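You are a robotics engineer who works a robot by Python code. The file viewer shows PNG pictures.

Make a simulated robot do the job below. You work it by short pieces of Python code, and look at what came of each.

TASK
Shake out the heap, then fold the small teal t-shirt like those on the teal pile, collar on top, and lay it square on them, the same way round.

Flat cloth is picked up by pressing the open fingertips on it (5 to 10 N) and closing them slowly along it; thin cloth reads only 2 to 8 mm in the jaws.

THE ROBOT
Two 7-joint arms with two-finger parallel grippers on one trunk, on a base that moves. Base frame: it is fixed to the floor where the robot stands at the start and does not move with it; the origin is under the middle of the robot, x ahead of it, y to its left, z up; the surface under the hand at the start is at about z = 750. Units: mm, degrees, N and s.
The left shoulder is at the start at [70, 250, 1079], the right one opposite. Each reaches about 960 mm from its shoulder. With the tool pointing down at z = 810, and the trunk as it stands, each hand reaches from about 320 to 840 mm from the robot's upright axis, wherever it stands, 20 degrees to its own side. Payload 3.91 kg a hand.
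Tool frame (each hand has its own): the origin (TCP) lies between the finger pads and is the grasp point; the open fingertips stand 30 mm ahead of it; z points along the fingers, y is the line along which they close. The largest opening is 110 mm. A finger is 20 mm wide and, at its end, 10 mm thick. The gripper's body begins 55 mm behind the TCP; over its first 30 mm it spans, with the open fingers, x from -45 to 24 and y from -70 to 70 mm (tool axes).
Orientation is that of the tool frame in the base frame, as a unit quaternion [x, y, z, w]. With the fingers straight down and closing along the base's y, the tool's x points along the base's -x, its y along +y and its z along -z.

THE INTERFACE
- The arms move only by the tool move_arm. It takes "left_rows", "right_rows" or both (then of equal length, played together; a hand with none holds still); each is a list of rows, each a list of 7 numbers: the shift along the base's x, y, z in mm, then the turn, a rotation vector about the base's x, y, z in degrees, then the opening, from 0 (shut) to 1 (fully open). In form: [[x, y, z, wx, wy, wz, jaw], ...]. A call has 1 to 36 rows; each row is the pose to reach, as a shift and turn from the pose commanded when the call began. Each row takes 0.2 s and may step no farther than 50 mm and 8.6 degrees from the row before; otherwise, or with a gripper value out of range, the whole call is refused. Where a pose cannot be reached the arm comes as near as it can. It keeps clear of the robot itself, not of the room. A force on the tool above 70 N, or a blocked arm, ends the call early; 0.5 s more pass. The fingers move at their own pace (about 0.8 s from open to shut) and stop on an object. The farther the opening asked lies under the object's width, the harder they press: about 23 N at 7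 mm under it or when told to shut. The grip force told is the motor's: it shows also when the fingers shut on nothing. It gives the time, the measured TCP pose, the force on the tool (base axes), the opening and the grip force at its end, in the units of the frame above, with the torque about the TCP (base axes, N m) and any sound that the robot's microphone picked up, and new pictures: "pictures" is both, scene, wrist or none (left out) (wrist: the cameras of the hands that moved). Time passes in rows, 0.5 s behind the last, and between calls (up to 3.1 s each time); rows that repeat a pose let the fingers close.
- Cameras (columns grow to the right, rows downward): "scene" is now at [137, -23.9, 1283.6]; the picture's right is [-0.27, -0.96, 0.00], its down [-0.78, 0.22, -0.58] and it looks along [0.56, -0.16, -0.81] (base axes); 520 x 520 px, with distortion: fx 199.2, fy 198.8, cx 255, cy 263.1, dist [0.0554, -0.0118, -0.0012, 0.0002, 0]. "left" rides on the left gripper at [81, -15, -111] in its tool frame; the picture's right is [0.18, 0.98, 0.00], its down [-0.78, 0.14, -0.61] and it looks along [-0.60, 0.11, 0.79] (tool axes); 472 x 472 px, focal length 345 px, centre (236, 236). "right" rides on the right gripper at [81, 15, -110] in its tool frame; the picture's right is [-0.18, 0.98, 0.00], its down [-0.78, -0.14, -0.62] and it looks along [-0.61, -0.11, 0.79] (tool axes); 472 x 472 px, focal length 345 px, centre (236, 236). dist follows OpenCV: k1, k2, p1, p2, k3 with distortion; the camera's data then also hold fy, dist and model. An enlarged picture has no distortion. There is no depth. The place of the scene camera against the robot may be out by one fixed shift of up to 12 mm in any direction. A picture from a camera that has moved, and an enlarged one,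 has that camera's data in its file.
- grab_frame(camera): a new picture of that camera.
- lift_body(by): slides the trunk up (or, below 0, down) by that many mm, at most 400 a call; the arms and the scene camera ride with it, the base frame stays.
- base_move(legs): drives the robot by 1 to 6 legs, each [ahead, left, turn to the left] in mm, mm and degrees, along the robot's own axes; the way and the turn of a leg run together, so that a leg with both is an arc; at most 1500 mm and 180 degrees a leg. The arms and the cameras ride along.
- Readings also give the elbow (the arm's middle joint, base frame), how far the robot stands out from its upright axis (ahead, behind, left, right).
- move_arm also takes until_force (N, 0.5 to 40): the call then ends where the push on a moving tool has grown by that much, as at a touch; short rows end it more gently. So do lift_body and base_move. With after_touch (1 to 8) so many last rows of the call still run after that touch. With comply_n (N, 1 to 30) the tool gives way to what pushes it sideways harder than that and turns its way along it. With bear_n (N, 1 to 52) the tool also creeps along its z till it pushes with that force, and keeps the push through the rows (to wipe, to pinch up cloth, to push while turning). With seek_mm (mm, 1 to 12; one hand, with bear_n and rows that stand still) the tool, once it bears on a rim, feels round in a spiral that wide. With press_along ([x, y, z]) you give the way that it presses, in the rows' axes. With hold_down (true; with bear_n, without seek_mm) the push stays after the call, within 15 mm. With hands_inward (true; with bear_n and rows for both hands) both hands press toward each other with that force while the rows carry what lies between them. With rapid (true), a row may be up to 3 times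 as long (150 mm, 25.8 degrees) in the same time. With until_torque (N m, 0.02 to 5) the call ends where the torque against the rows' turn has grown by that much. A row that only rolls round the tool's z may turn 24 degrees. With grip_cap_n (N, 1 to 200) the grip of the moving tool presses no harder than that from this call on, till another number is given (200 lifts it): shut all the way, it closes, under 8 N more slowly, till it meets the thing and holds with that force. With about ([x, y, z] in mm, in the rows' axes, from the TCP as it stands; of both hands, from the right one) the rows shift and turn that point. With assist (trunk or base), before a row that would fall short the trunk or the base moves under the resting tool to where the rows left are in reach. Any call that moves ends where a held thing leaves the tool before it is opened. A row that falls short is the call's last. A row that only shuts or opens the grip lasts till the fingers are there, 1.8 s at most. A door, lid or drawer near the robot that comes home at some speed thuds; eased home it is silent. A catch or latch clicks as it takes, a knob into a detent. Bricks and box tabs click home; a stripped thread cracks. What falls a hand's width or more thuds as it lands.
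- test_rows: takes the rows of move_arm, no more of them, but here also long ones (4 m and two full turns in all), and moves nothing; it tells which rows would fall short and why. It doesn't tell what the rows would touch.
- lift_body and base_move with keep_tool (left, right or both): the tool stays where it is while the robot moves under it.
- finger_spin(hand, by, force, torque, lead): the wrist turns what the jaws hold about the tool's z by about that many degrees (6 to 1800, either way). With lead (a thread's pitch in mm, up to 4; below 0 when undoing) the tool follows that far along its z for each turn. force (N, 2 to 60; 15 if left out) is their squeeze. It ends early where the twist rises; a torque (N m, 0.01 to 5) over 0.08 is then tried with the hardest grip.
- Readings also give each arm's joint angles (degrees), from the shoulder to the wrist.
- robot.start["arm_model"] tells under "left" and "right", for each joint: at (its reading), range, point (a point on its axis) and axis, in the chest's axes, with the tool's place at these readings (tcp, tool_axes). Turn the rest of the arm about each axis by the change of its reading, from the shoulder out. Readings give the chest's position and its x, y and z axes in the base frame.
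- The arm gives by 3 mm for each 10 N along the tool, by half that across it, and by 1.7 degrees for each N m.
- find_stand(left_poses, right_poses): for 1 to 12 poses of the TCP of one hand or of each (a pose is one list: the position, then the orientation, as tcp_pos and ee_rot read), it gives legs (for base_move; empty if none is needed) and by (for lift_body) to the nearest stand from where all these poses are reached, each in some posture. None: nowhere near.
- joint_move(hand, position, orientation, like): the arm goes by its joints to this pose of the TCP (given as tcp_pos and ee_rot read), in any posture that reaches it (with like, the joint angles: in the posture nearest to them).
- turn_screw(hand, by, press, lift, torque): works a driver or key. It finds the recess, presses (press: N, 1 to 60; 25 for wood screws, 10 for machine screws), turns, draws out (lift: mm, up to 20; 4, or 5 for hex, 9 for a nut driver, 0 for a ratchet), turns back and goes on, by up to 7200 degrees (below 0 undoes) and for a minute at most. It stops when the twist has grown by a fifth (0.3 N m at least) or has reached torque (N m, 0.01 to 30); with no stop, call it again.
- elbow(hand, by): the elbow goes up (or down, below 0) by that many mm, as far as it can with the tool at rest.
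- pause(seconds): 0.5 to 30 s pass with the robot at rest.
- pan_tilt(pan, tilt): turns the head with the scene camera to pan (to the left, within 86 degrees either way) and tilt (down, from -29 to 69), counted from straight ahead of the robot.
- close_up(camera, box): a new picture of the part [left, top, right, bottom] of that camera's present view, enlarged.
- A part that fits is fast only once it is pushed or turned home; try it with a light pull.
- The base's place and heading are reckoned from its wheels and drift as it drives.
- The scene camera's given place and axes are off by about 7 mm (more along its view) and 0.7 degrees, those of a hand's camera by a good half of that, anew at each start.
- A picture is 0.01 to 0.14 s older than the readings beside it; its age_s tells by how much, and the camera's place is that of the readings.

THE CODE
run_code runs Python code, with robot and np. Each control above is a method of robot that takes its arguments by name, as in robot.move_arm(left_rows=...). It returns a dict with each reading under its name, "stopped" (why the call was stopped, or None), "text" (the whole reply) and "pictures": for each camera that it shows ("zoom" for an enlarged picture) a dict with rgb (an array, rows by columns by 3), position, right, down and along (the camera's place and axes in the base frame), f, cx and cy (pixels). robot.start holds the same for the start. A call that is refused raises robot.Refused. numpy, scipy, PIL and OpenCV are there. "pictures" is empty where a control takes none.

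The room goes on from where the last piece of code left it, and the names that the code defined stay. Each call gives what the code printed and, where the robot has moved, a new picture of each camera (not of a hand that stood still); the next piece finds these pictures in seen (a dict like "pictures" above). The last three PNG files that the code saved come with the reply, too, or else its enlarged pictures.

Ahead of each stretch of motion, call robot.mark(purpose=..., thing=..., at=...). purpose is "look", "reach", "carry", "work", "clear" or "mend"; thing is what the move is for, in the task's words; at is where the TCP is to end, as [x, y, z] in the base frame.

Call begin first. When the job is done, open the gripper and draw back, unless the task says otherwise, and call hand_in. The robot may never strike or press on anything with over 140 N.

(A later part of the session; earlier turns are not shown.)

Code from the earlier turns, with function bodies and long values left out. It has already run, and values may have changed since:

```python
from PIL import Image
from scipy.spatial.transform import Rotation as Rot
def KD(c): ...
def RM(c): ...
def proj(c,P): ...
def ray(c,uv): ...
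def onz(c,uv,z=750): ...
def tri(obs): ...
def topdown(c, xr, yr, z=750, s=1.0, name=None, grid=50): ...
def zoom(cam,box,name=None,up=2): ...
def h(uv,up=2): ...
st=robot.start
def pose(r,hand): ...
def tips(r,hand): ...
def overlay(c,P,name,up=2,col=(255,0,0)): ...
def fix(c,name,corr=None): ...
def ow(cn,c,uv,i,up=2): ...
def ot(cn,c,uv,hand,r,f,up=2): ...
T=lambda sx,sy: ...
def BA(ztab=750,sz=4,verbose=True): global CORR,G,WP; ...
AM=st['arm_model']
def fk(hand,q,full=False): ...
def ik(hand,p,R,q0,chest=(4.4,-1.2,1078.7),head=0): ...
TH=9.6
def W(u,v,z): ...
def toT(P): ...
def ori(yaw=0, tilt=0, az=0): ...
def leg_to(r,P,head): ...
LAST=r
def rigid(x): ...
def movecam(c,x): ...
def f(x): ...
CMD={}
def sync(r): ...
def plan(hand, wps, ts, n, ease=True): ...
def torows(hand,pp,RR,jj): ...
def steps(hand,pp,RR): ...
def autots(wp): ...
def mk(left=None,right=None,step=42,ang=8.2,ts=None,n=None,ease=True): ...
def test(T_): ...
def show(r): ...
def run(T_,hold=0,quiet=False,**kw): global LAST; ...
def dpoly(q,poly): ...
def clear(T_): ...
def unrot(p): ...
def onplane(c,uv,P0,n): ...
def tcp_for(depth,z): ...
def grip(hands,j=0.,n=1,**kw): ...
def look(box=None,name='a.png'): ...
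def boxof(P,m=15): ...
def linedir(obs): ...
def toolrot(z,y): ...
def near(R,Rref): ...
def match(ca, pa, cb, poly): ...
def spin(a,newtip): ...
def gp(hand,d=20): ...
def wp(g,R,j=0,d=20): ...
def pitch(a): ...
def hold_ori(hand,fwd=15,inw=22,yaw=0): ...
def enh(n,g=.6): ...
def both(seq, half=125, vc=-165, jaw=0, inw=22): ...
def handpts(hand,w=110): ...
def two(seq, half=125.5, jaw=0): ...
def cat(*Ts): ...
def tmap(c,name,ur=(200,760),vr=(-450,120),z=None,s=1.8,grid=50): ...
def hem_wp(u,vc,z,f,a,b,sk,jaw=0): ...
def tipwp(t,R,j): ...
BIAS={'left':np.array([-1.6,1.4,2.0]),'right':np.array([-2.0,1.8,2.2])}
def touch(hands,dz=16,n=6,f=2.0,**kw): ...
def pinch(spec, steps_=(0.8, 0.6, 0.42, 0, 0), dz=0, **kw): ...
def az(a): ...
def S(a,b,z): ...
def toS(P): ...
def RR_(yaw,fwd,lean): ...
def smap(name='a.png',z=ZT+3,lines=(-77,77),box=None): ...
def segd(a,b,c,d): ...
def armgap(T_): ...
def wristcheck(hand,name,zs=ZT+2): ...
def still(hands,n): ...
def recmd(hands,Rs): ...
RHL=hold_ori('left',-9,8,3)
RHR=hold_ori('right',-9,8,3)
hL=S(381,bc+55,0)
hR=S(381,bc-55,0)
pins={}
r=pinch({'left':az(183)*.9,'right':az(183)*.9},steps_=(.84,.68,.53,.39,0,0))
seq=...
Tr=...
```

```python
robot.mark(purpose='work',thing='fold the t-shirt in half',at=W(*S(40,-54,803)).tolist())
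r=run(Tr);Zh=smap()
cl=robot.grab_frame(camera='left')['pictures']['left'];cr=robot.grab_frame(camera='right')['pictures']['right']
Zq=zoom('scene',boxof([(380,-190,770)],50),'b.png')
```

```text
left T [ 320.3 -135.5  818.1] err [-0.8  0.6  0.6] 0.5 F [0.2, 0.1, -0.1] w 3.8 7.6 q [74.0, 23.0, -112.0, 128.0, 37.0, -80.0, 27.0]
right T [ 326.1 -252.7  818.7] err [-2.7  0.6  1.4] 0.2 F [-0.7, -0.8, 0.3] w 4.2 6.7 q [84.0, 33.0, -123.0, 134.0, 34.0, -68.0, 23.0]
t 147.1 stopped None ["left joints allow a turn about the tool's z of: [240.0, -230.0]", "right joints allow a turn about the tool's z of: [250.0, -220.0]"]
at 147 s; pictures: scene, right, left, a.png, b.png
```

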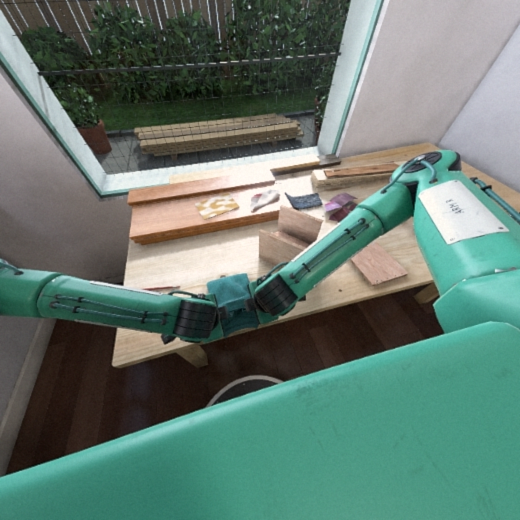

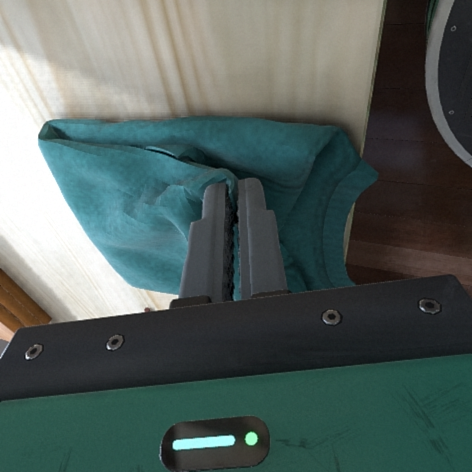

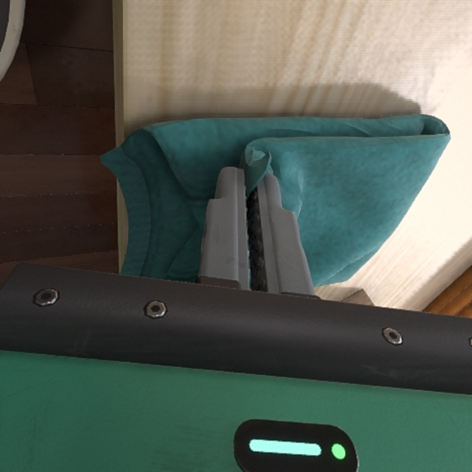

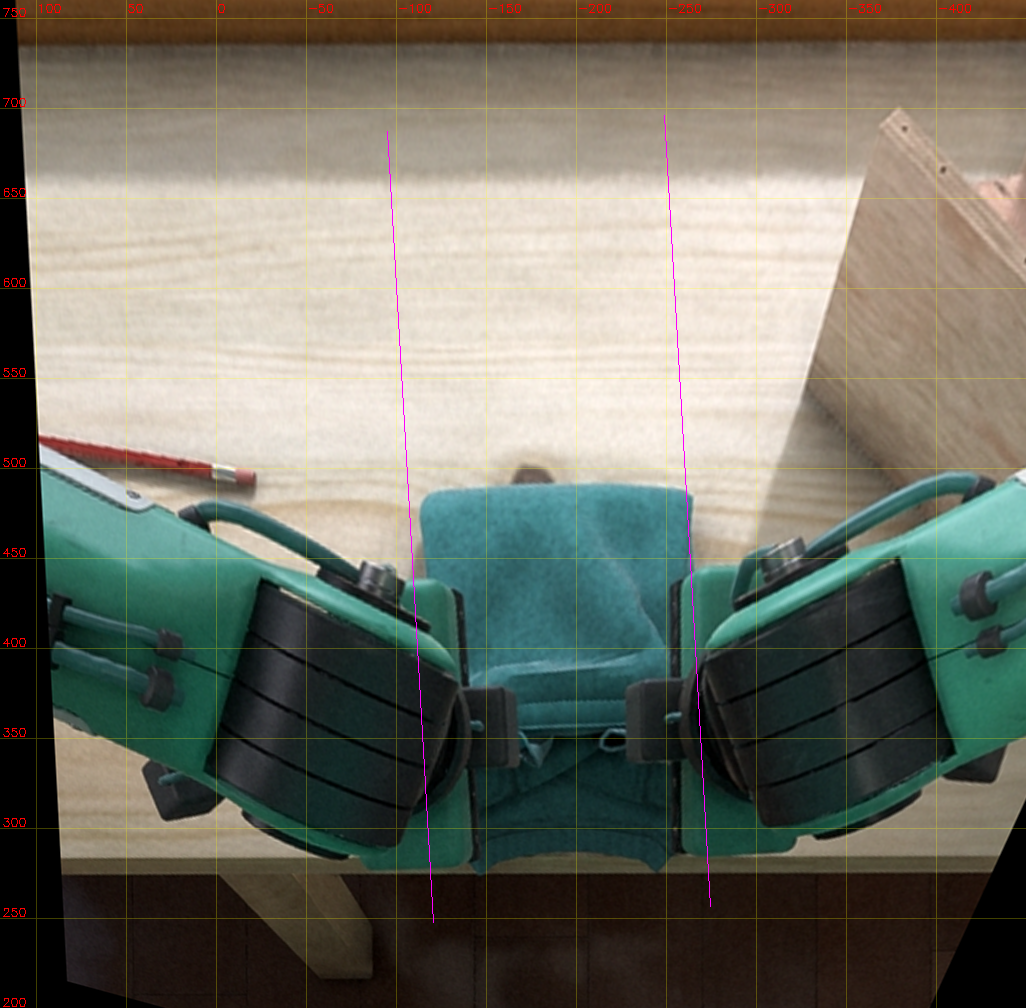

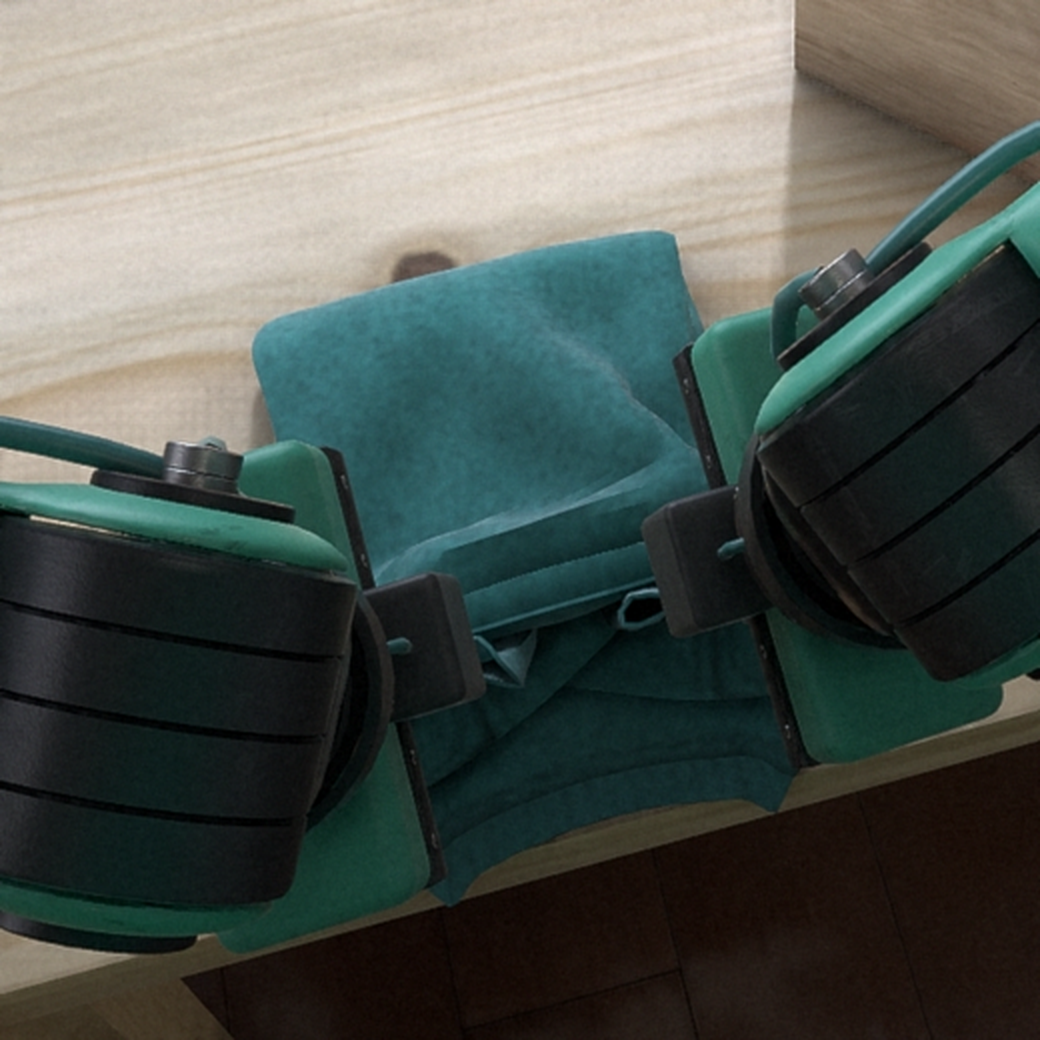

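```python
cl=zoom('left',[90,60,460,330],'a.png');cr=zoom('right',[25,60,395,330],'b.png')
Zq=zoom('scene',[205,270,265,340],'c.png');enh('c.png')
```

```text
at 147 s; pictures: a.png, b.png, c.png
```

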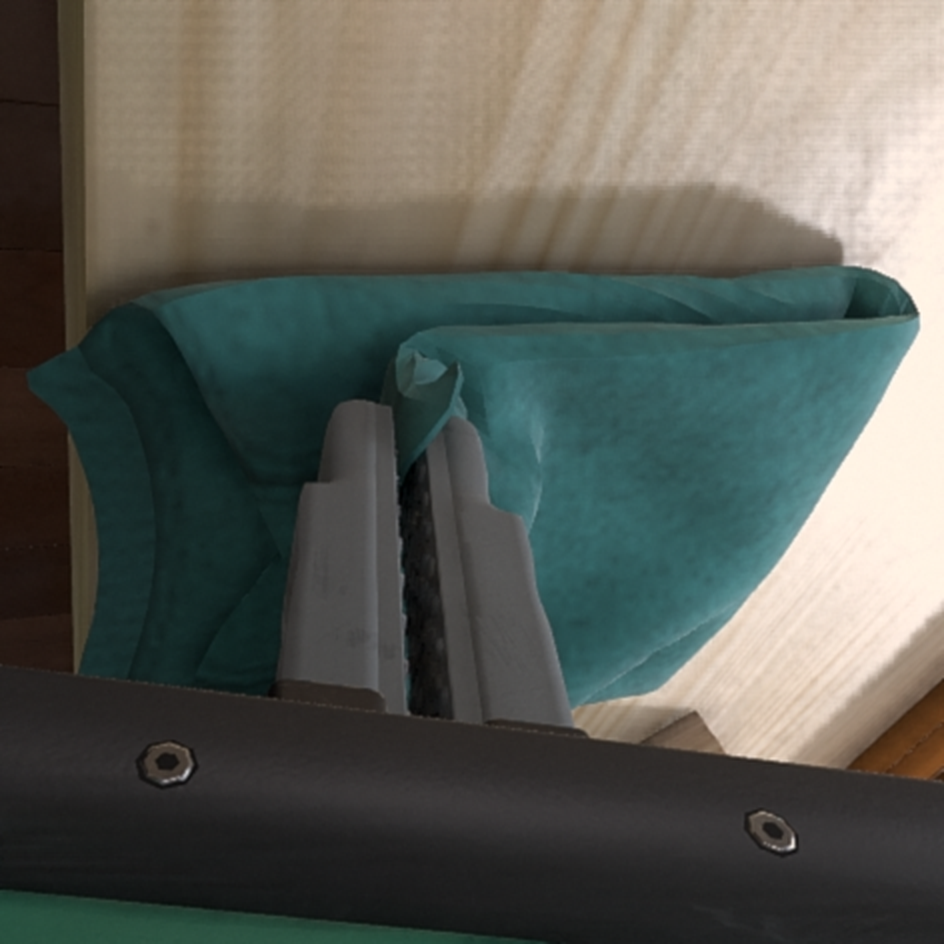

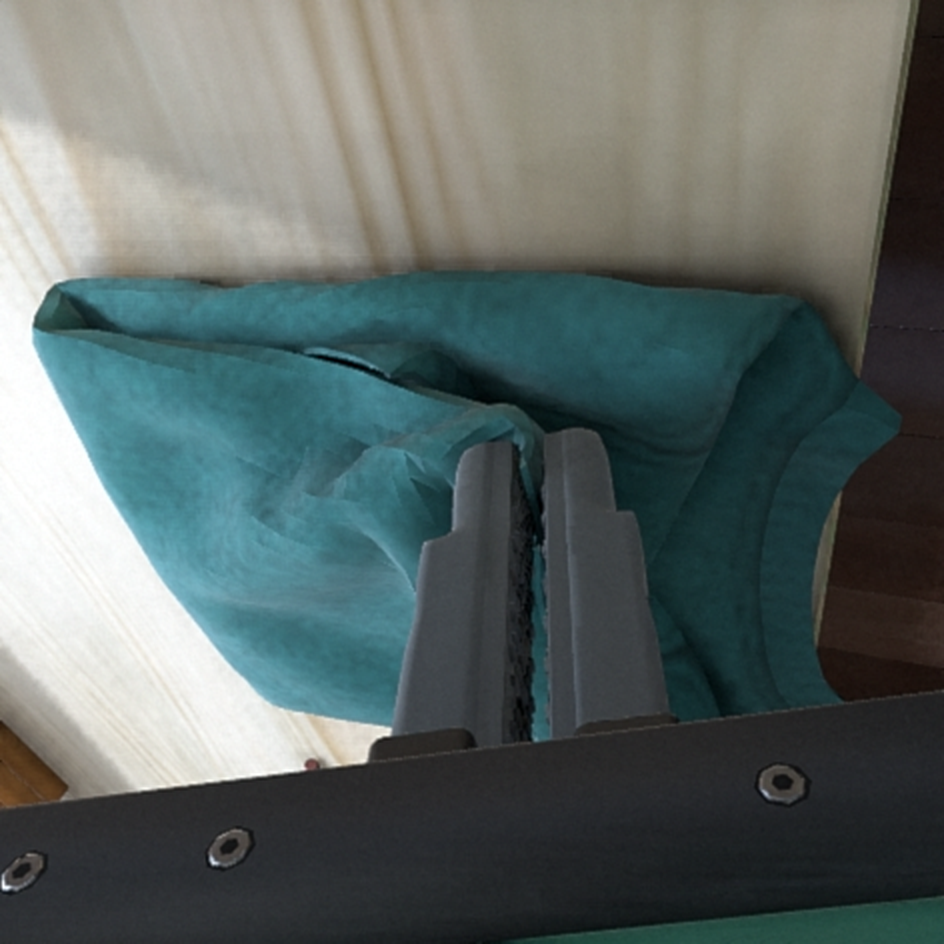

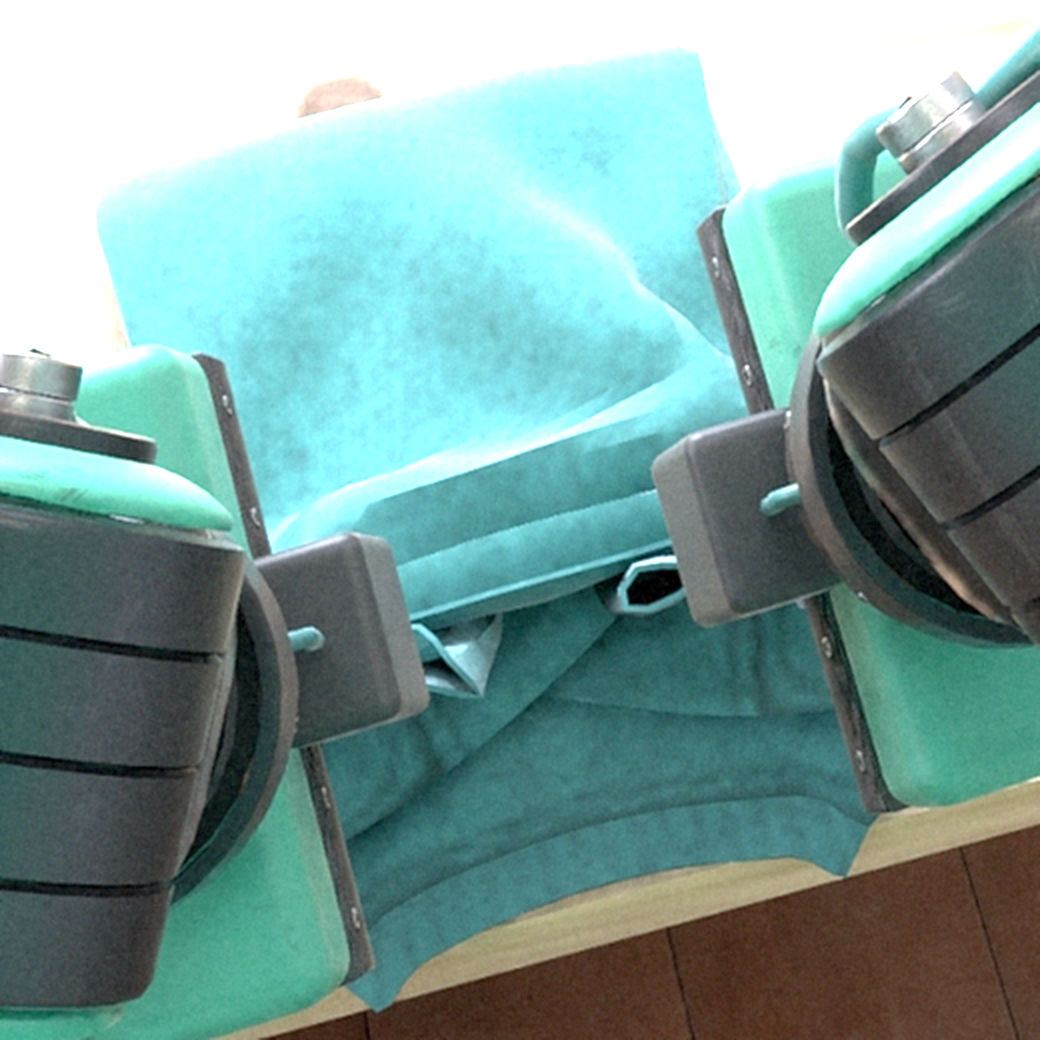

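```python
import glob
fs=sorted(glob.glob('*.png'));print(fs)
f=[x for x in fs if 'right' in x]
if f: print(Image.open(f[-1]).info)
```

```text
['a.png', 'b.png', 'c.png', 'top.png', 'top2.png', 'top3.png']
at 147 s; pictures: none, as the robot has not moved
```

```python
def wristcam(hand,tcp,R):
    p0,R0_=pose(st,hand);c=dict(st['pictures'][hand]);M=R*R0_.inv()
    c['position']=W(*tcp)+M.apply(c['position']-p0)
    for k in('right','down','along'): c[k]=M.apply(c[k])
    return fix(c,hand)
c95=wristcam('right',(394.1,-298.8,1051.1),hold_ori('right',-18,10))
c78=wristcam('right',(443.1,-279.6,1284.4),hold_ori('right',15,22))
c86=wristcam('right',(403,-295.3,1285),hold_ori('right',15,22))
c62=wristcam('right',(438,-383.1,1131.8),ori(88,66,82))
for n,uv in[('post end',(297,147)),('rail',(430,278)),('board',(470,128)),('leg foot',(300,228)),('leg top',(320,175)),('rim',(310,100)),('rim2',(378,45)),('rim3',(255,100))]:
    print(n,[toT(onz(c95,[uv],z))[0].round(0).tolist() for z in(0,250,500,750)])
print('78 post',[toT(onz(c78,[(440,140)],z))[0].round(0).tolist() for z in(0,250,500,750)],[toT(onz(c78,[(462,275)],z))[0].round(0).tolist() for z in(0,250,500,750)])
print(tri([(c95,(297,147)),(c78,(440,140))]),tri([(c95,(297,147)),(c86,(432,140))]))
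l95=wristcam('left',(394.5,-37.3,1050),hold_ori('left',-18,22))
print('left cam floor',[toT(onz(l95,[uv],0))[0].round(0).tolist() for uv in[(0,0),(0,125),(200,215),(100,20)]])
```

```text
post end [[-126.0, 457.0, 0.0], [-9.0, 270.0, 250.0], [108.0, 82.0, 500.0], [224.0, -106.0, 750.0]]
rail [[-1251.0, 2162.0, 0.0], [-889.0, 1603.0, 250.0], [-527.0, 1044.0, 500.0], [-165.0, 484.0, 750.0]]
board [[-1087.0, 719.0, 0.0], [-761.0, 475.0, 250.0], [-435.0, 230.0, 500.0], [-108.0, -15.0, 750.0]]
leg foot [[-120.0, 960.0, 0.0], [-5.0, 663.0, 250.0], [111.0, 366.0, 500.0], [226.0, 68.0, 750.0]]
leg top [[-236.0, 655.0, 0.0], [-95.0, 424.0, 250.0], [46.0, 193.0, 500.0], [186.0, -37.0, 750.0]]
rim [[-190.0, 269.0, 0.0], [-60.0, 122.0, 250.0], [71.0, -24.0, 500.0], [202.0, -171.0, 750.0]]
rim2 [[-471.0, 149.0, 0.0], [-279.0, 28.0, 250.0], [-87.0, -92.0, 500.0], [105.0, -212.0, 750.0]]
rim3 [[30.0, 195.0, 0.0], [113.0, 65.0, 250.0], [196.0, -66.0, 500.0], [278.0, -196.0, 750.0]]
78 post [[-113.0, 939.0, 0.0], [-16.0, 691.0, 250.0], [81.0, 442.0, 500.0], [178.0, 194.0, 750.0]] [[-725.0, 2393.0, 0.0], [-515.0, 1875.0, 250.0], [-305.0, 1358.0, 500.0], [-95.0, 840.0, 750.0]]
(array([ 691.23, -623.7 , 1633.94]), [np.float64(57.10753911653616), np.float64(57.10753911653623)]) (array([ 552.69, -471.7 , 1425.34]), [np.float64(72.41443973977397), np.float64(72.41443973977381)])
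left cam floor [[-945.0, -817.0, 0.0], [-1363.0, -1693.0, 0.0], [32.0, -1726.0, 0.0], [-471.0, -727.0, 0.0]]
at 147 s; pictures: none, as the robot has not moved
```

```python
def hp(a,z,f,j,db=-2.8,spread=0,inw=8):
    return tipwp(S(a,57.4+db+spread,z)-BIAS['left'],hold_ori('left',f,inw,3),j),tipwp(S(a+.5,-51.6+db-spread,z)-BIAS['right'],hold_ori('right',f,inw,3),j)
ws=[hp(53,783,26,0,spread=1),hp(47,772,30,0,spread=1.5)]
Tr=mk(left=[w[0] for w in ws],right=[w[1] for w in ws],n=4);test(Tr);clear(Tr)
```

```text
4 rows: every row is in reach
left stand clearance 258 body lowest z 804 boards 382
right stand clearance 142 body lowest z 804 boards 371
hand to hand 46
at 147 s; pictures: scene
```

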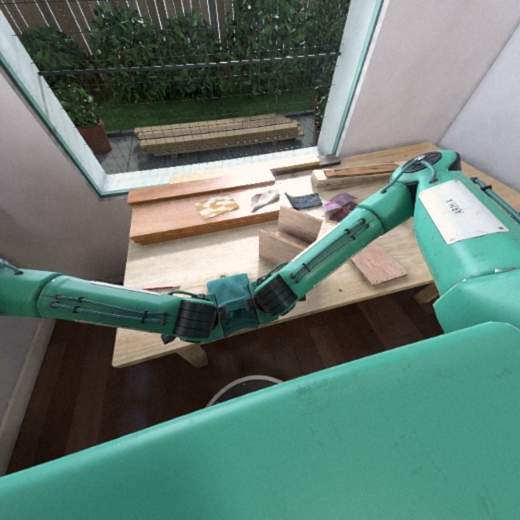

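```python
ws=[hp(53,783,26,0,spread=1),hp(47,772,30,0,spread=1.5),hp(42,778,30,.2,spread=1.5),hp(34,782,30,.25,spread=1.5),hp(8,786,30,.25,spread=1.5)]
Tr=mk(left=[w[0] for w in ws],right=[w[1] for w in ws],n=10,ts=[.2,.4,.6,.7,1],ease=False);test(Tr)
```

```text
10 rows: every row is in reach
at 147 s; pictures: scene
```

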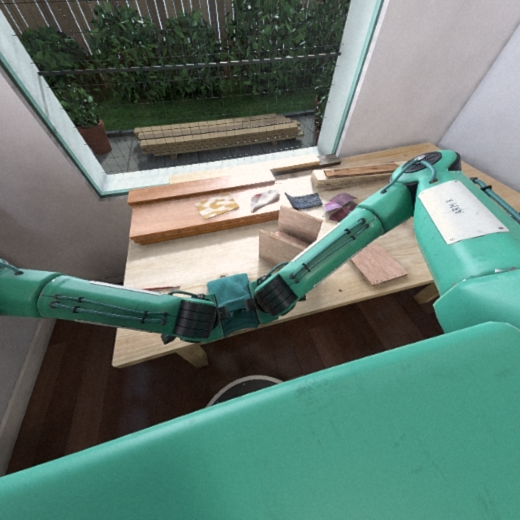

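```python
r=run(Tr);Zh=smap()
cl=zoom('left',[100,40,472,330],'b.png');cr=zoom('right',[0,40,372,330],'c.png')
```

```text
left T [ 261.8 -136.6  810.3] err [-1.7  1.2  0.6] 0.3 F [0.0, 0.1, 0.1] w 27.8 0.1 q [69.0, 17.0, -118.0, 134.0, 23.0, -94.0, 37.0]
right T [ 268.3 -257.   811.1] err [-3.   1.   1.6] 0.3 F [-0.9, -1.0, 0.0] w 27.2 0.1 q [76.0, 31.0, -127.0, 141.0, 16.0, -83.0, 32.0]
t 150.1 stopped None ["left joints allow a turn about the tool's z of: [250.0, -240.0]", "right joints allow a turn about the tool's z of: [250.0, -230.0]"]
at 150 s; pictures: scene, right, left, a.png, b.png, c.png
```

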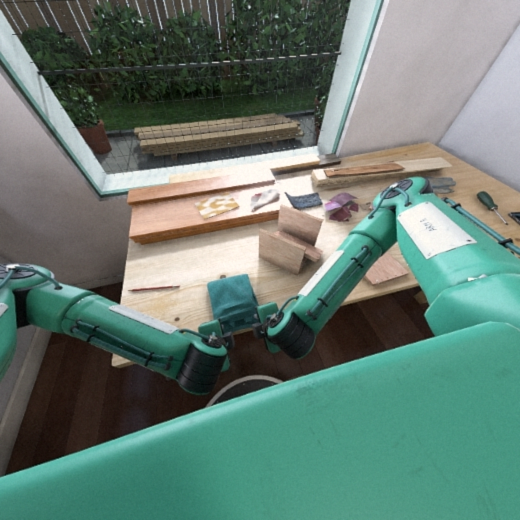

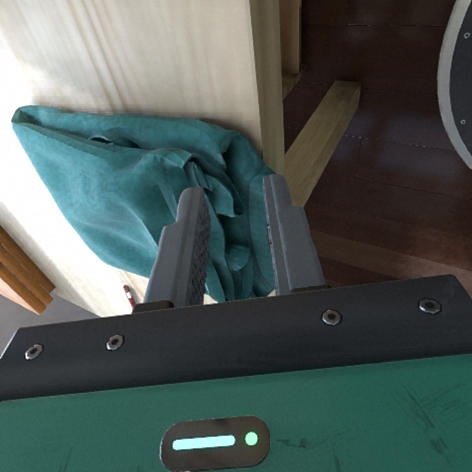

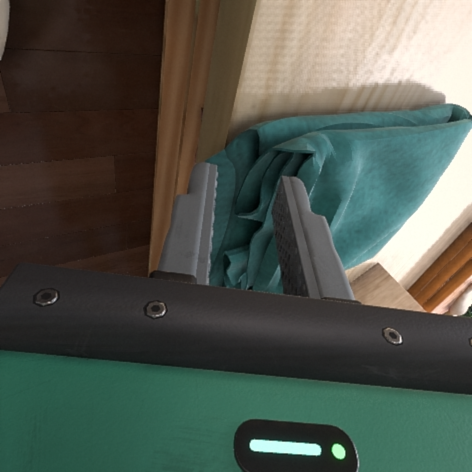

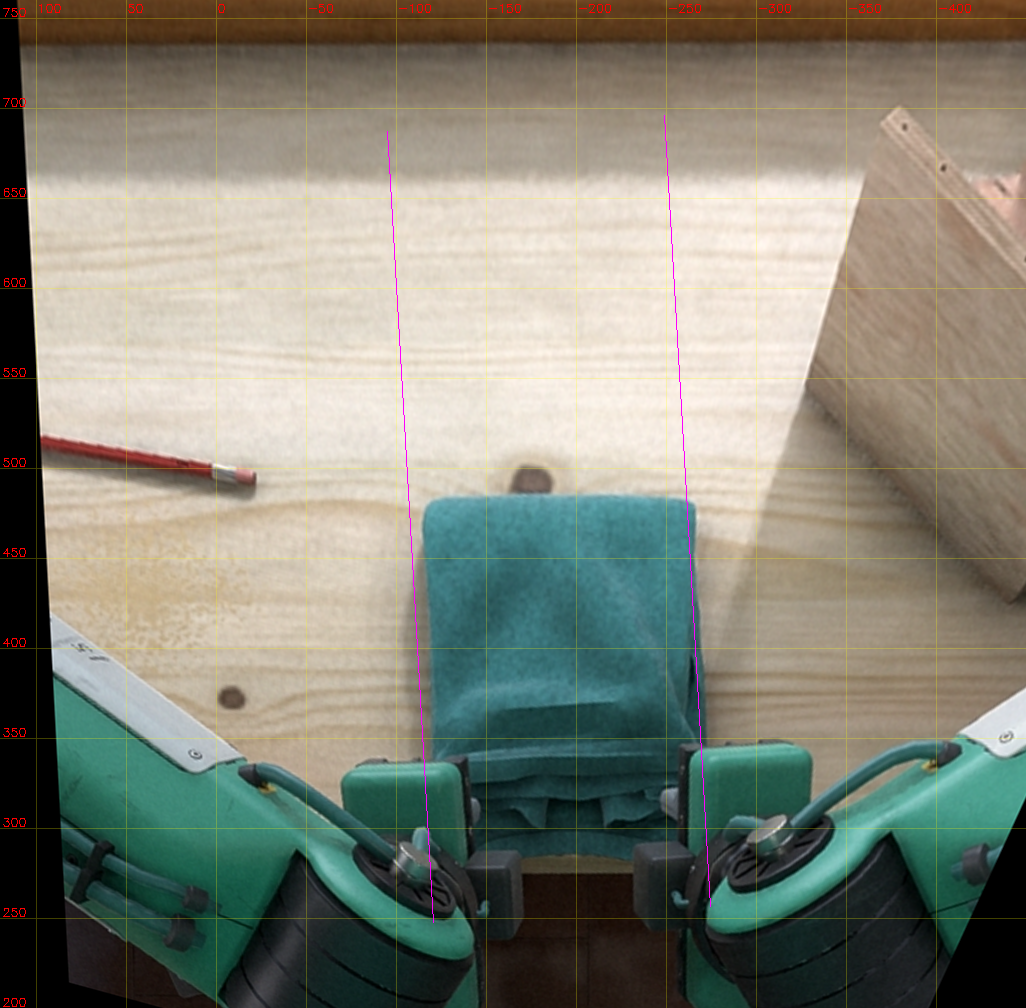

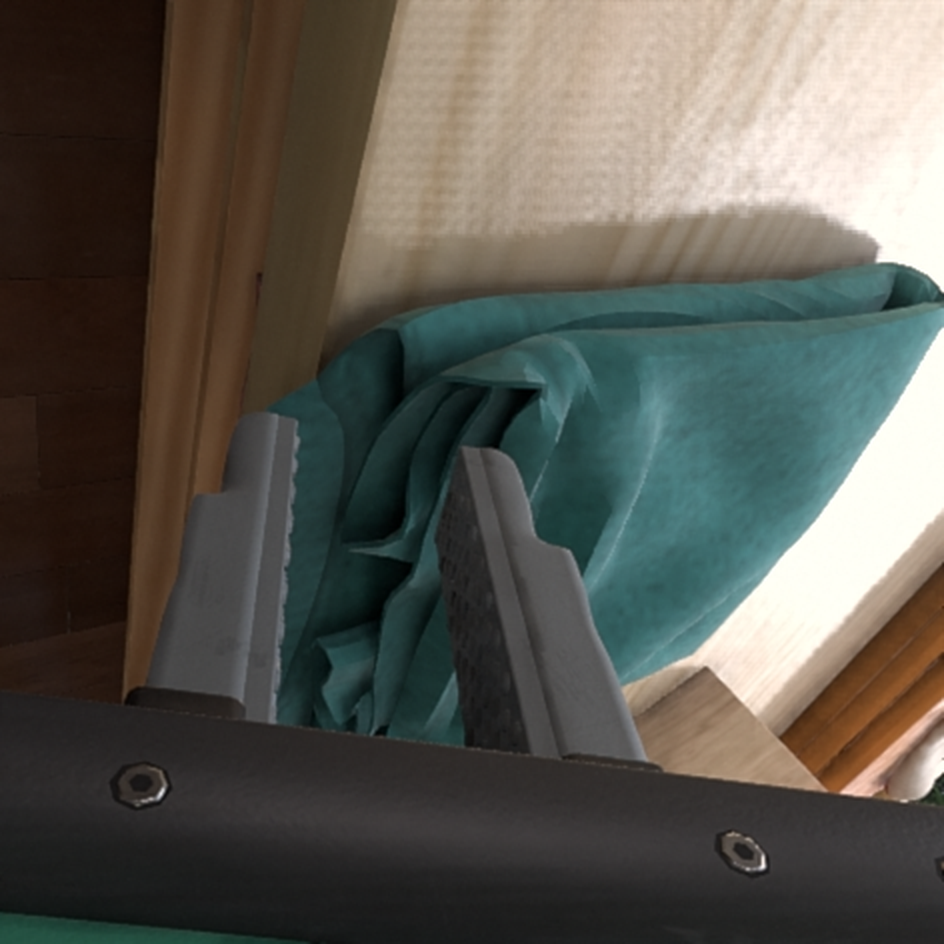

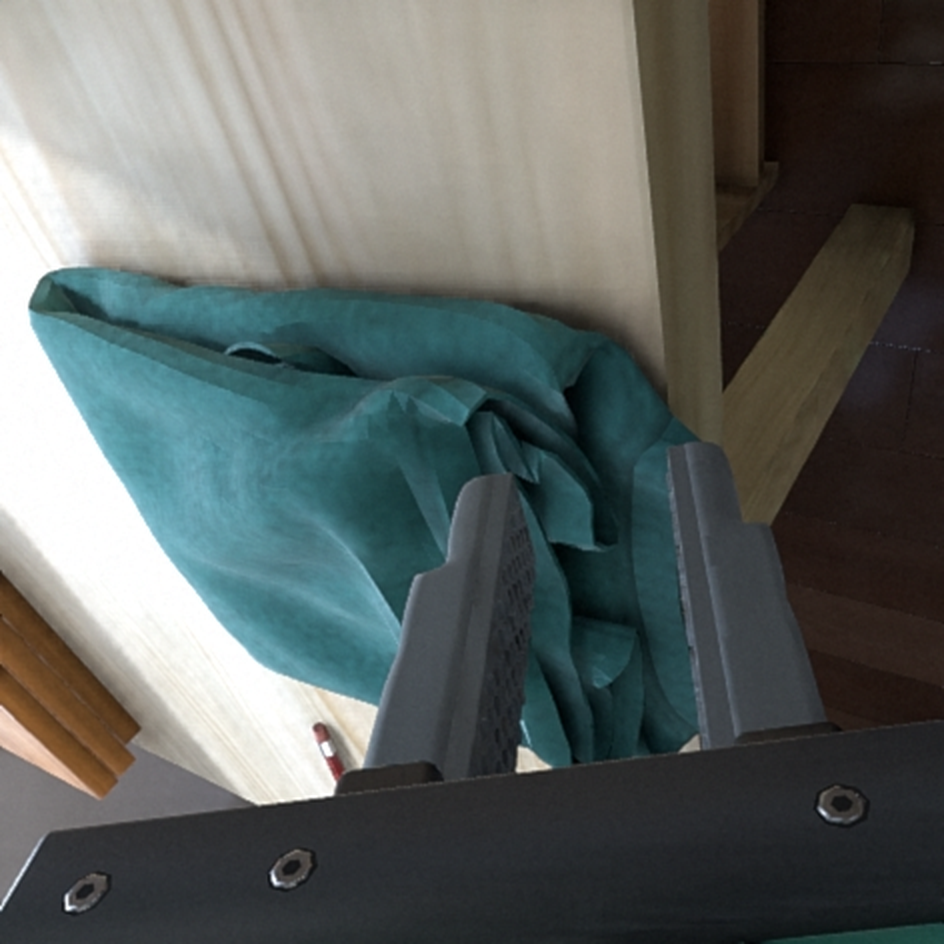

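```python
def pair(mid,yaw,f,half=51,inw=12,j=0,d=30):
    # mid: table position midway between the fingertips; yaw: table azimuth of 'forward'
    lat=az(yaw+90)
    return {hd:wp(np.array(mid,float)+lat*half*s,hold_ori(hd,f,inw,yaw),j,d) for hd,s in(('left',1),('right',-1))}
def chain(ub,vb,hd_,zs,poses,q0=None,pr=False):
    q={k:np.array(LAST[k+'_joint angles']) for k in CMD} if q0 is None else dict(q0);worst=0;marg=99;gap=999;ev=[]
    ch=W(ub,vb,zs)+4*W(*az(hd_));Rc=Rot.from_euler('z',TH+hd_,degrees=True)
    for ps in poses:
        Lk={}
        for k in CMD:
            q[k],e=ik(k,W(*ps[k][0]),ps[k][1],q[k],chest=ch,head=TH+hd_);worst=max(worst,e);rg=np.array(AM[k]['range']);marg=min(marg,np.minimum(q[k]-rg[:,0],rg[:,1]-q[k]).min())
            P,M,pts=fk(k,q[k],True);Lk[k]=[(pts[3],pts[5]),(pts[5],pts[6])];ev.append(toT(ch+Rc.apply(pts[3]))[1])
        gap=min(gap,min(segd(*a,*b) for a in Lk['left'] for b in Lk['right']))
        if pr: print({k:q[k].round(0).tolist() for k in q})
    return round(worst,1),round(marg),round(gap),round(min(ev))
for ub,vb,hd_,zs in[(0,-880,-40,1179),(0,-880,-55,1179),(-50,-950,-30,1179),(0,-950,-45,1179),(0,-1000,-30,1179),(0,-1050,-20,1179),(0,-950,-45,1279),(0,-1000,-60,1179),(30,-900,-70,1179)]:
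    m0=np.array([ub,vb,1080])+450*az(hd_)
    ps=[pair(m0,hd_,0),pair((m0+[428,-990,1050])/2,(hd_-90)/2,0),pair([428,-990,960],-90,-5),pair([428,-1060,890],-90,-25),pair([428,-1115,810],-90,-45)]
    print((ub,vb,hd_,zs),chain(ub,vb,hd_,zs,ps))
print('pick');print(chain(-240,-195,0,1179,[pair([285,-195,765],3,45),pair([287,-195,761],3,60),pair([235,-195,761],3,70),pair([283,-195,765],3,75),pair([330,-195,900],3,30),pair([230,-195,1080],0,0)],pr=True))
```

```text
(0, -880, -40, 1179) (np.float64(0.0), 3, 171, -1493)
(0, -880, -55, 1179) (np.float64(0.0), 3, 171, -1478)
(-50, -950, -30, 1179) (np.float64(0.0), 3, 171, -1550)
(0, -950, -45, 1179) (np.float64(0.0), 3, 171, -1563)
(0, -1000, -30, 1179) (np.float64(0.0), 3, 171, -1600)
(0, -1050, -20, 1179) (np.float64(0.0), 3, 171, -1619)
(0, -950, -45, 1279) (np.float64(0.0), 6, 171, -1566)
(0, -1000, -60, 1179) (np.float64(65.8), 3, 171, -1584)
(30, -900, -70, 1179) (np.float64(30.3), 3, 171, -1443)
pick
{'left': [77.0, 26.0, -122.0, 118.0, 10.0, -72.0, 30.0], 'right': [79.0, 28.0, -124.0, 118.0, 8.0, -65.0, 28.0]}
{'left': [72.0, 24.0, -126.0, 116.0, -9.0, -82.0, 35.0], 'right': [73.0, 27.0, -127.0, 117.0, -13.0, -75.0, 33.0]}
{'left': [66.0, 21.0, -131.0, 118.0, -23.0, -97.0, 36.0], 'right': [66.0, 25.0, -131.0, 119.0, -27.0, -89.0, 34.0]}
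{'left': [68.0, 20.0, -131.0, 112.0, -25.0, -94.0, 37.0], 'right': [68.0, 24.0, -131.0, 113.0, -30.0, -86.0, 36.0]}
{'left': [87.0, 33.0, -102.0, 118.0, 50.0, -69.0, 5.0], 'right': [90.0, 34.0, -106.0, 118.0, 52.0, -62.0, -1.0]}
{'left': [98.0, 34.0, -81.0, 116.0, 104.0, -87.0, -6.0], 'right': [102.0, 34.0, -86.0, 116.0, 106.0, -84.0, -8.0]}
(np.float64(0.0), 16, 171, -654)
at 150 s; pictures: none, as the robot has not moved
```

```python
def plc(ub,vb,hd_,fe=-42):
    m0=np.array([ub,vb,1080])+450*az(hd_)
    return [pair(m0,hd_,0),pair((m0+[428,-990,1050])/2,(hd_-90)/2,0),pair([428,-990,960],-90,-5),pair([428,-1060,890],-90,-25),pair([428,-1115,810],-90,fe)]
for a in[(0,-950,-45,1179),(0,-950,-45,1279),(0,-1030,-35,1279),(0,-1000,-45,1330)]:
    print(a,chain(*a,plc(*a[:3]),pr=True))
```

```text
{'left': [86.0, 31.0, -66.0, 119.0, 98.0, -99.0, -1.0], 'right': [94.0, 34.0, -76.0, 119.0, 102.0, -91.0, -3.0]}
{'left': [79.0, 52.0, -59.0, 128.0, 106.0, -102.0, -34.0], 'right': [98.0, 11.0, -80.0, 120.0, 94.0, -87.0, 43.0]}
{'left': [67.0, 73.0, -65.0, 132.0, 100.0, -98.0, -76.0], 'right': [90.0, -14.0, -91.0, 108.0, 79.0, -82.0, 78.0]}
{'left': [67.0, 50.0, -77.0, 114.0, 95.0, -111.0, -66.0], 'right': [75.0, 6.0, -92.0, 111.0, 77.0, -64.0, 63.0]}
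{'left': [71.0, 33.0, -95.0, 91.0, 98.0, -112.0, -68.0], 'right': [60.0, 18.0, -89.0, 103.0, 88.0, -53.0, 36.0]}
(0, -950, -45, 1179) (np.float64(0.0), 3, 171, -1563)
{'left': [80.0, 34.0, -77.0, 122.0, 88.0, -89.0, -3.0], 'right': [88.0, 35.0, -85.0, 122.0, 91.0, -82.0, -4.0]}
{'left': [76.0, 56.0, -74.0, 131.0, 95.0, -89.0, -39.0], 'right': [87.0, 11.0, -88.0, 122.0, 80.0, -84.0, 43.0]}
{'left': [66.0, 73.0, -83.0, 129.0, 88.0, -85.0, -79.0], 'right': [74.0, -13.0, -97.0, 105.0, 64.0, -83.0, 75.0]}
{'left': [66.0, 49.0, -90.0, 108.0, 88.0, -99.0, -71.0], 'right': [63.0, 6.0, -96.0, 106.0, 66.0, -62.0, 57.0]}
{'left': [62.0, 29.0, -95.0, 81.0, 89.0, -107.0, -74.0], 'right': [50.0, 16.0, -89.0, 93.0, 84.0, -51.0, 25.0]}
(0, -950, -45, 1279) (np.float64(0.0), 8, 171, -1566)
{'left': [80.0, 34.0, -77.0, 122.0, 88.0, -89.0, -3.0], 'right': [88.0, 35.0, -85.0, 122.0, 91.0, -82.0, -4.0]}
{'left': [76.0, 55.0, -74.0, 130.0, 95.0, -90.0, -44.0], 'right': [87.0, 10.0, -87.0, 122.0, 79.0, -86.0, 50.0]}
{'left': [67.0, 71.0, -83.0, 129.0, 87.0, -88.0, -87.0], 'right': [73.0, -16.0, -97.0, 104.0, 62.0, -86.0, 87.0]}
{'left': [66.0, 46.0, -91.0, 110.0, 85.0, -101.0, -76.0], 'right': [63.0, 6.0, -98.0, 110.0, 57.0, -62.0, 75.0]}
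{'left': [62.0, 27.0, -97.0, 85.0, 85.0, -109.0, -77.0], 'right': [53.0, 19.0, -97.0, 101.0, 72.0, -40.0, 47.0]}
(0, -1030, -35, 1279) (np.float64(0.0), 6, 171, -1644)
{'left': [78.0, 35.0, -82.0, 122.0, 83.0, -84.0, -4.0], 'right': [85.0, 35.0, -91.0, 122.0, 86.0, -77.0, -4.0]}
{'left': [74.0, 61.0, -82.0, 133.0, 89.0, -82.0, -41.0], 'right': [81.0, 8.0, -91.0, 121.0, 72.0, -84.0, 46.0]}
{'left': [65.0, 79.0, -92.0, 130.0, 82.0, -76.0, -84.0], 'right': [65.0, -19.0, -101.0, 99.0, 57.0, -83.0, 76.0]}
{'left': [64.0, 53.0, -97.0, 110.0, 84.0, -91.0, -74.0], 'right': [57.0, 1.0, -99.0, 100.0, 59.0, -60.0, 59.0]}
{'left': [60.0, 33.0, -101.0, 82.0, 87.0, -100.0, -76.0], 'right': [45.0, 11.0, -92.0, 88.0, 79.0, -47.0, 26.0]}
(0, -1000, -45, 1330) (np.float64(0.0), 4, 171, -1616)
at 150 s; pictures: none, as the robot has not moved
```

```python
robot.mark(purpose='reach',thing='collar end of the folded t-shirt',at=W(262,-247,776).tolist())
r=robot.base_move(legs=[leg_to(LAST,W(-240,-195,0),TH)],keep_tool='both');LAST=r;show(r);print(r['robot x, y, heading'])
Zh=smap()
cl=zoom('left',[100,40,400,330],'b.png');cr=zoom('right',[72,40,372,330],'c.png')
```

```text
left T [ 262.  -136.   810.4] err [-1.6  1.8  0.7] 0.3 F [-0.2, -0.1, 0.2] w 27.8 0.1 q [80.0, 28.0, -115.0, 119.0, 33.0, -70.0, 20.0]
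right T [ 268.7 -254.6  810.4] err [-3.   3.5  0.9] 0.3 F [-0.8, -0.9, 0.2] w 27.2 0.0 q [85.0, 28.0, -121.0, 118.0, 34.0, -62.0, 18.0]
t 154.3 stopped None []
[-200.2, -229.2, 9.5]
at 154 s; pictures: scene, a.png, b.png, c.png
```

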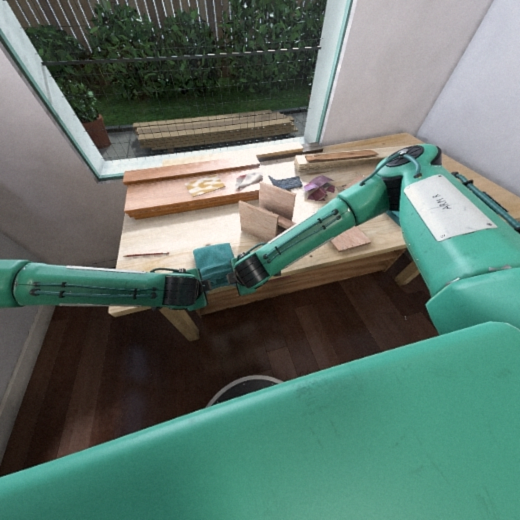

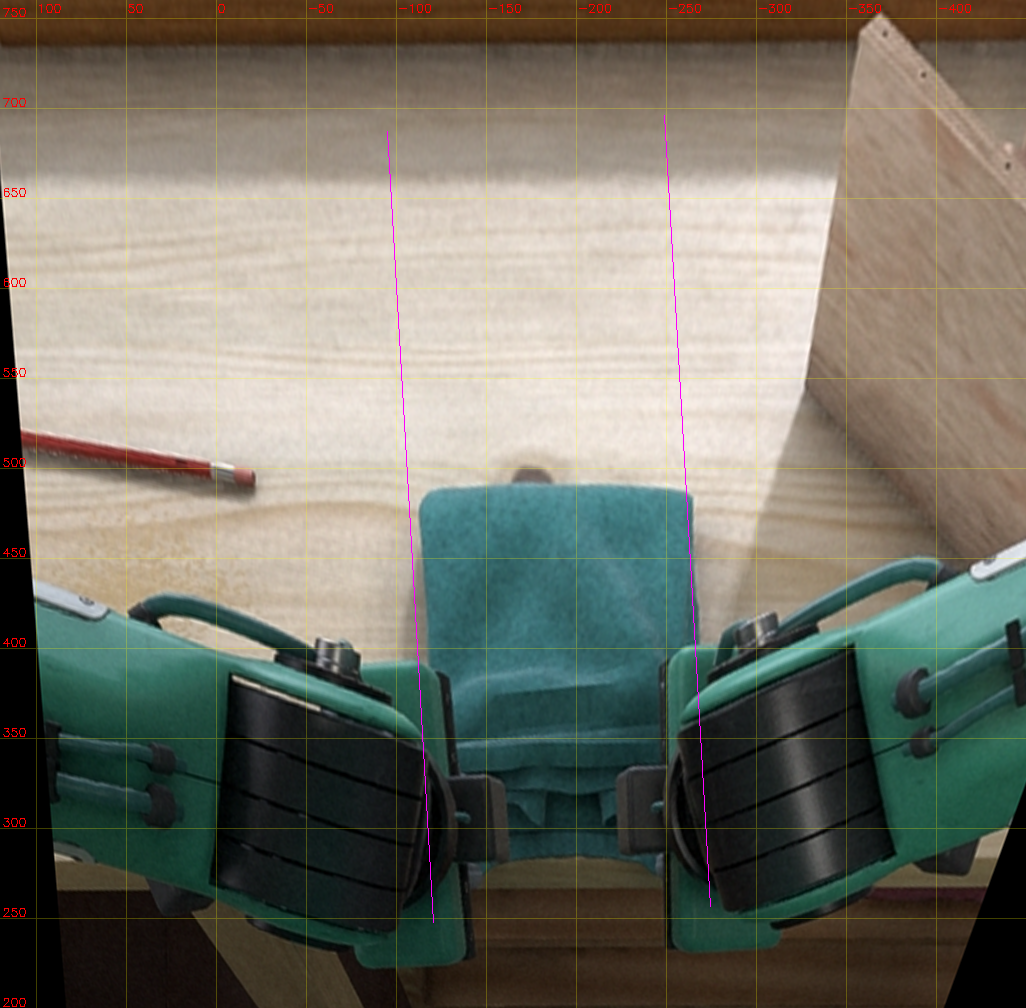

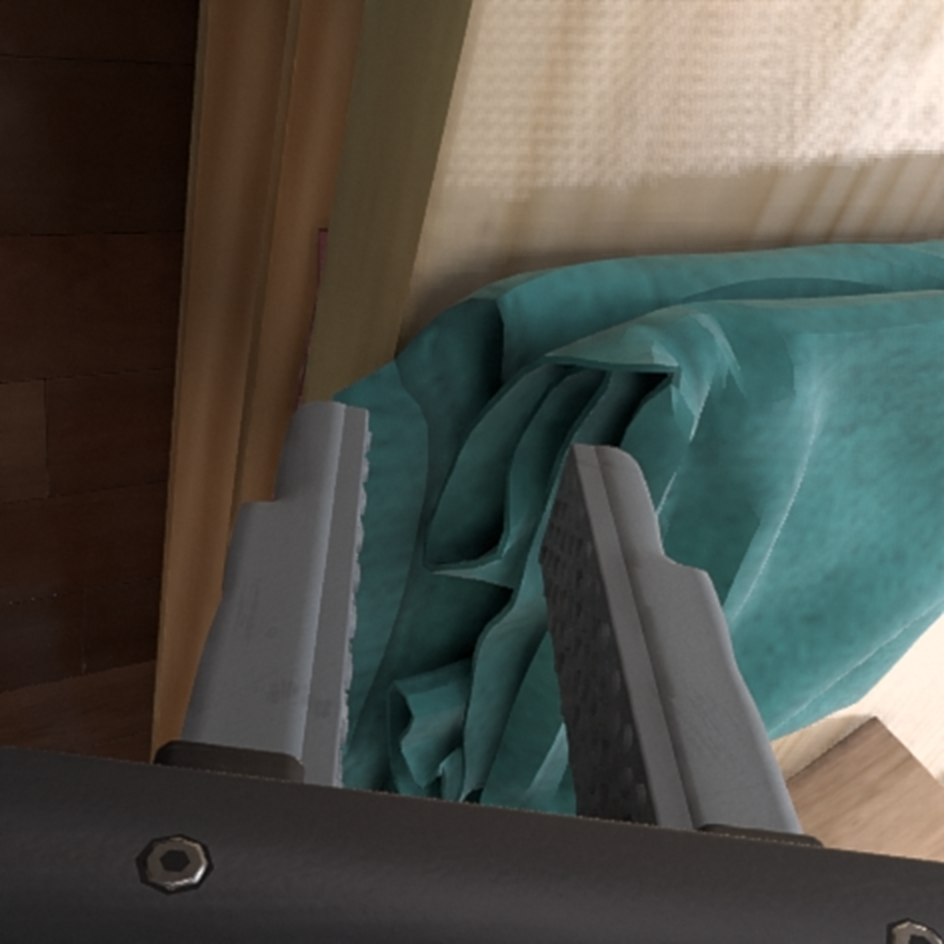

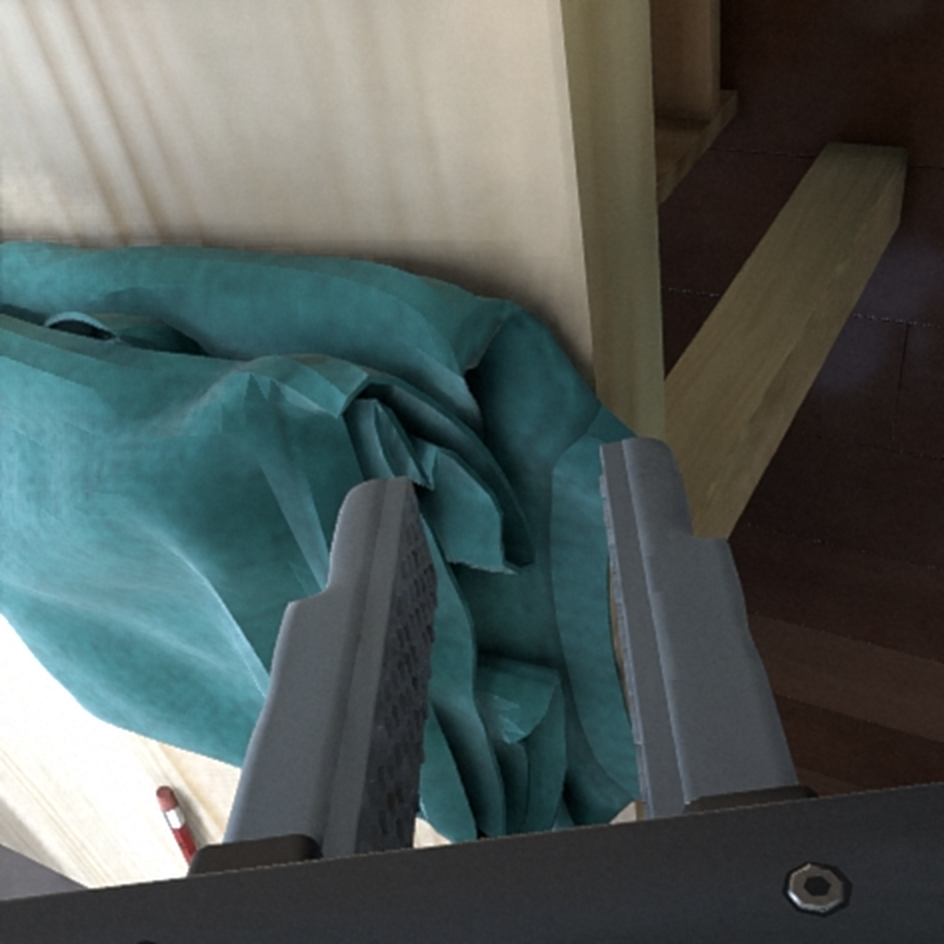

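```python
sync_=lambda: None
for hd in CMD: CMD[hd]=(pose(LAST,hd)[0]-W(*BIAS[hd]),CMD[hd][1])
def pw(seq):
    # seq of (mid,yaw,f,half,inw,jaw)
    out={'left':[],'right':[]}
    for mid,yaw,f,half,inw,j in seq:
        P=pair(mid,yaw,f,half,inw,j)
        for hd in out: out[hd].append((P[hd][0]-BIAS[hd],P[hd][1],P[hd][2]))
    return out
Tr=mk(**pw([([256,-195.5,783],2,44,53,10,.28),([250,-195.5,764],1,60,50,12,.3)]));test(Tr);clear(Tr)
r=run(Tr)
cl=zoom('left',[130,60,370,300],'b.png');cr=zoom('right',[110,60,350,300],'c.png');Zq=zoom('scene',boxof([(300,-195,760)],10),'a.png')
```

```text
5 rows: every row is in reach
left stand clearance 307 body lowest z 739 boards 446
right stand clearance 205 body lowest z 738 boards 439
hand to hand 47
left T [ 223.4 -139.5  778.3] err [-2.1  1.3  1.6] 0.1 F [0.2, 0.0, 0.3] w 33.8 0.1 q [68.0, 24.0, -126.0, 120.0, -14.0, -86.0, 33.0]
right T [ 225.5 -251.8  778.5] err [-2.4  1.8  2. ] 0.3 F [-2.2, -2.1, 0.6] w 33.2 0.0 q [68.0, 27.0, -125.0, 121.0, -16.0, -83.0, 30.0]
t 155.9 stopped None ["left joints allow a turn about the tool's z of: [230.0, -250.0]", "right joints allow a turn about the tool's z of: [260.0, -220.0]"]
at 156 s; pictures: scene, right, left, b.png, c.png, a.png
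```

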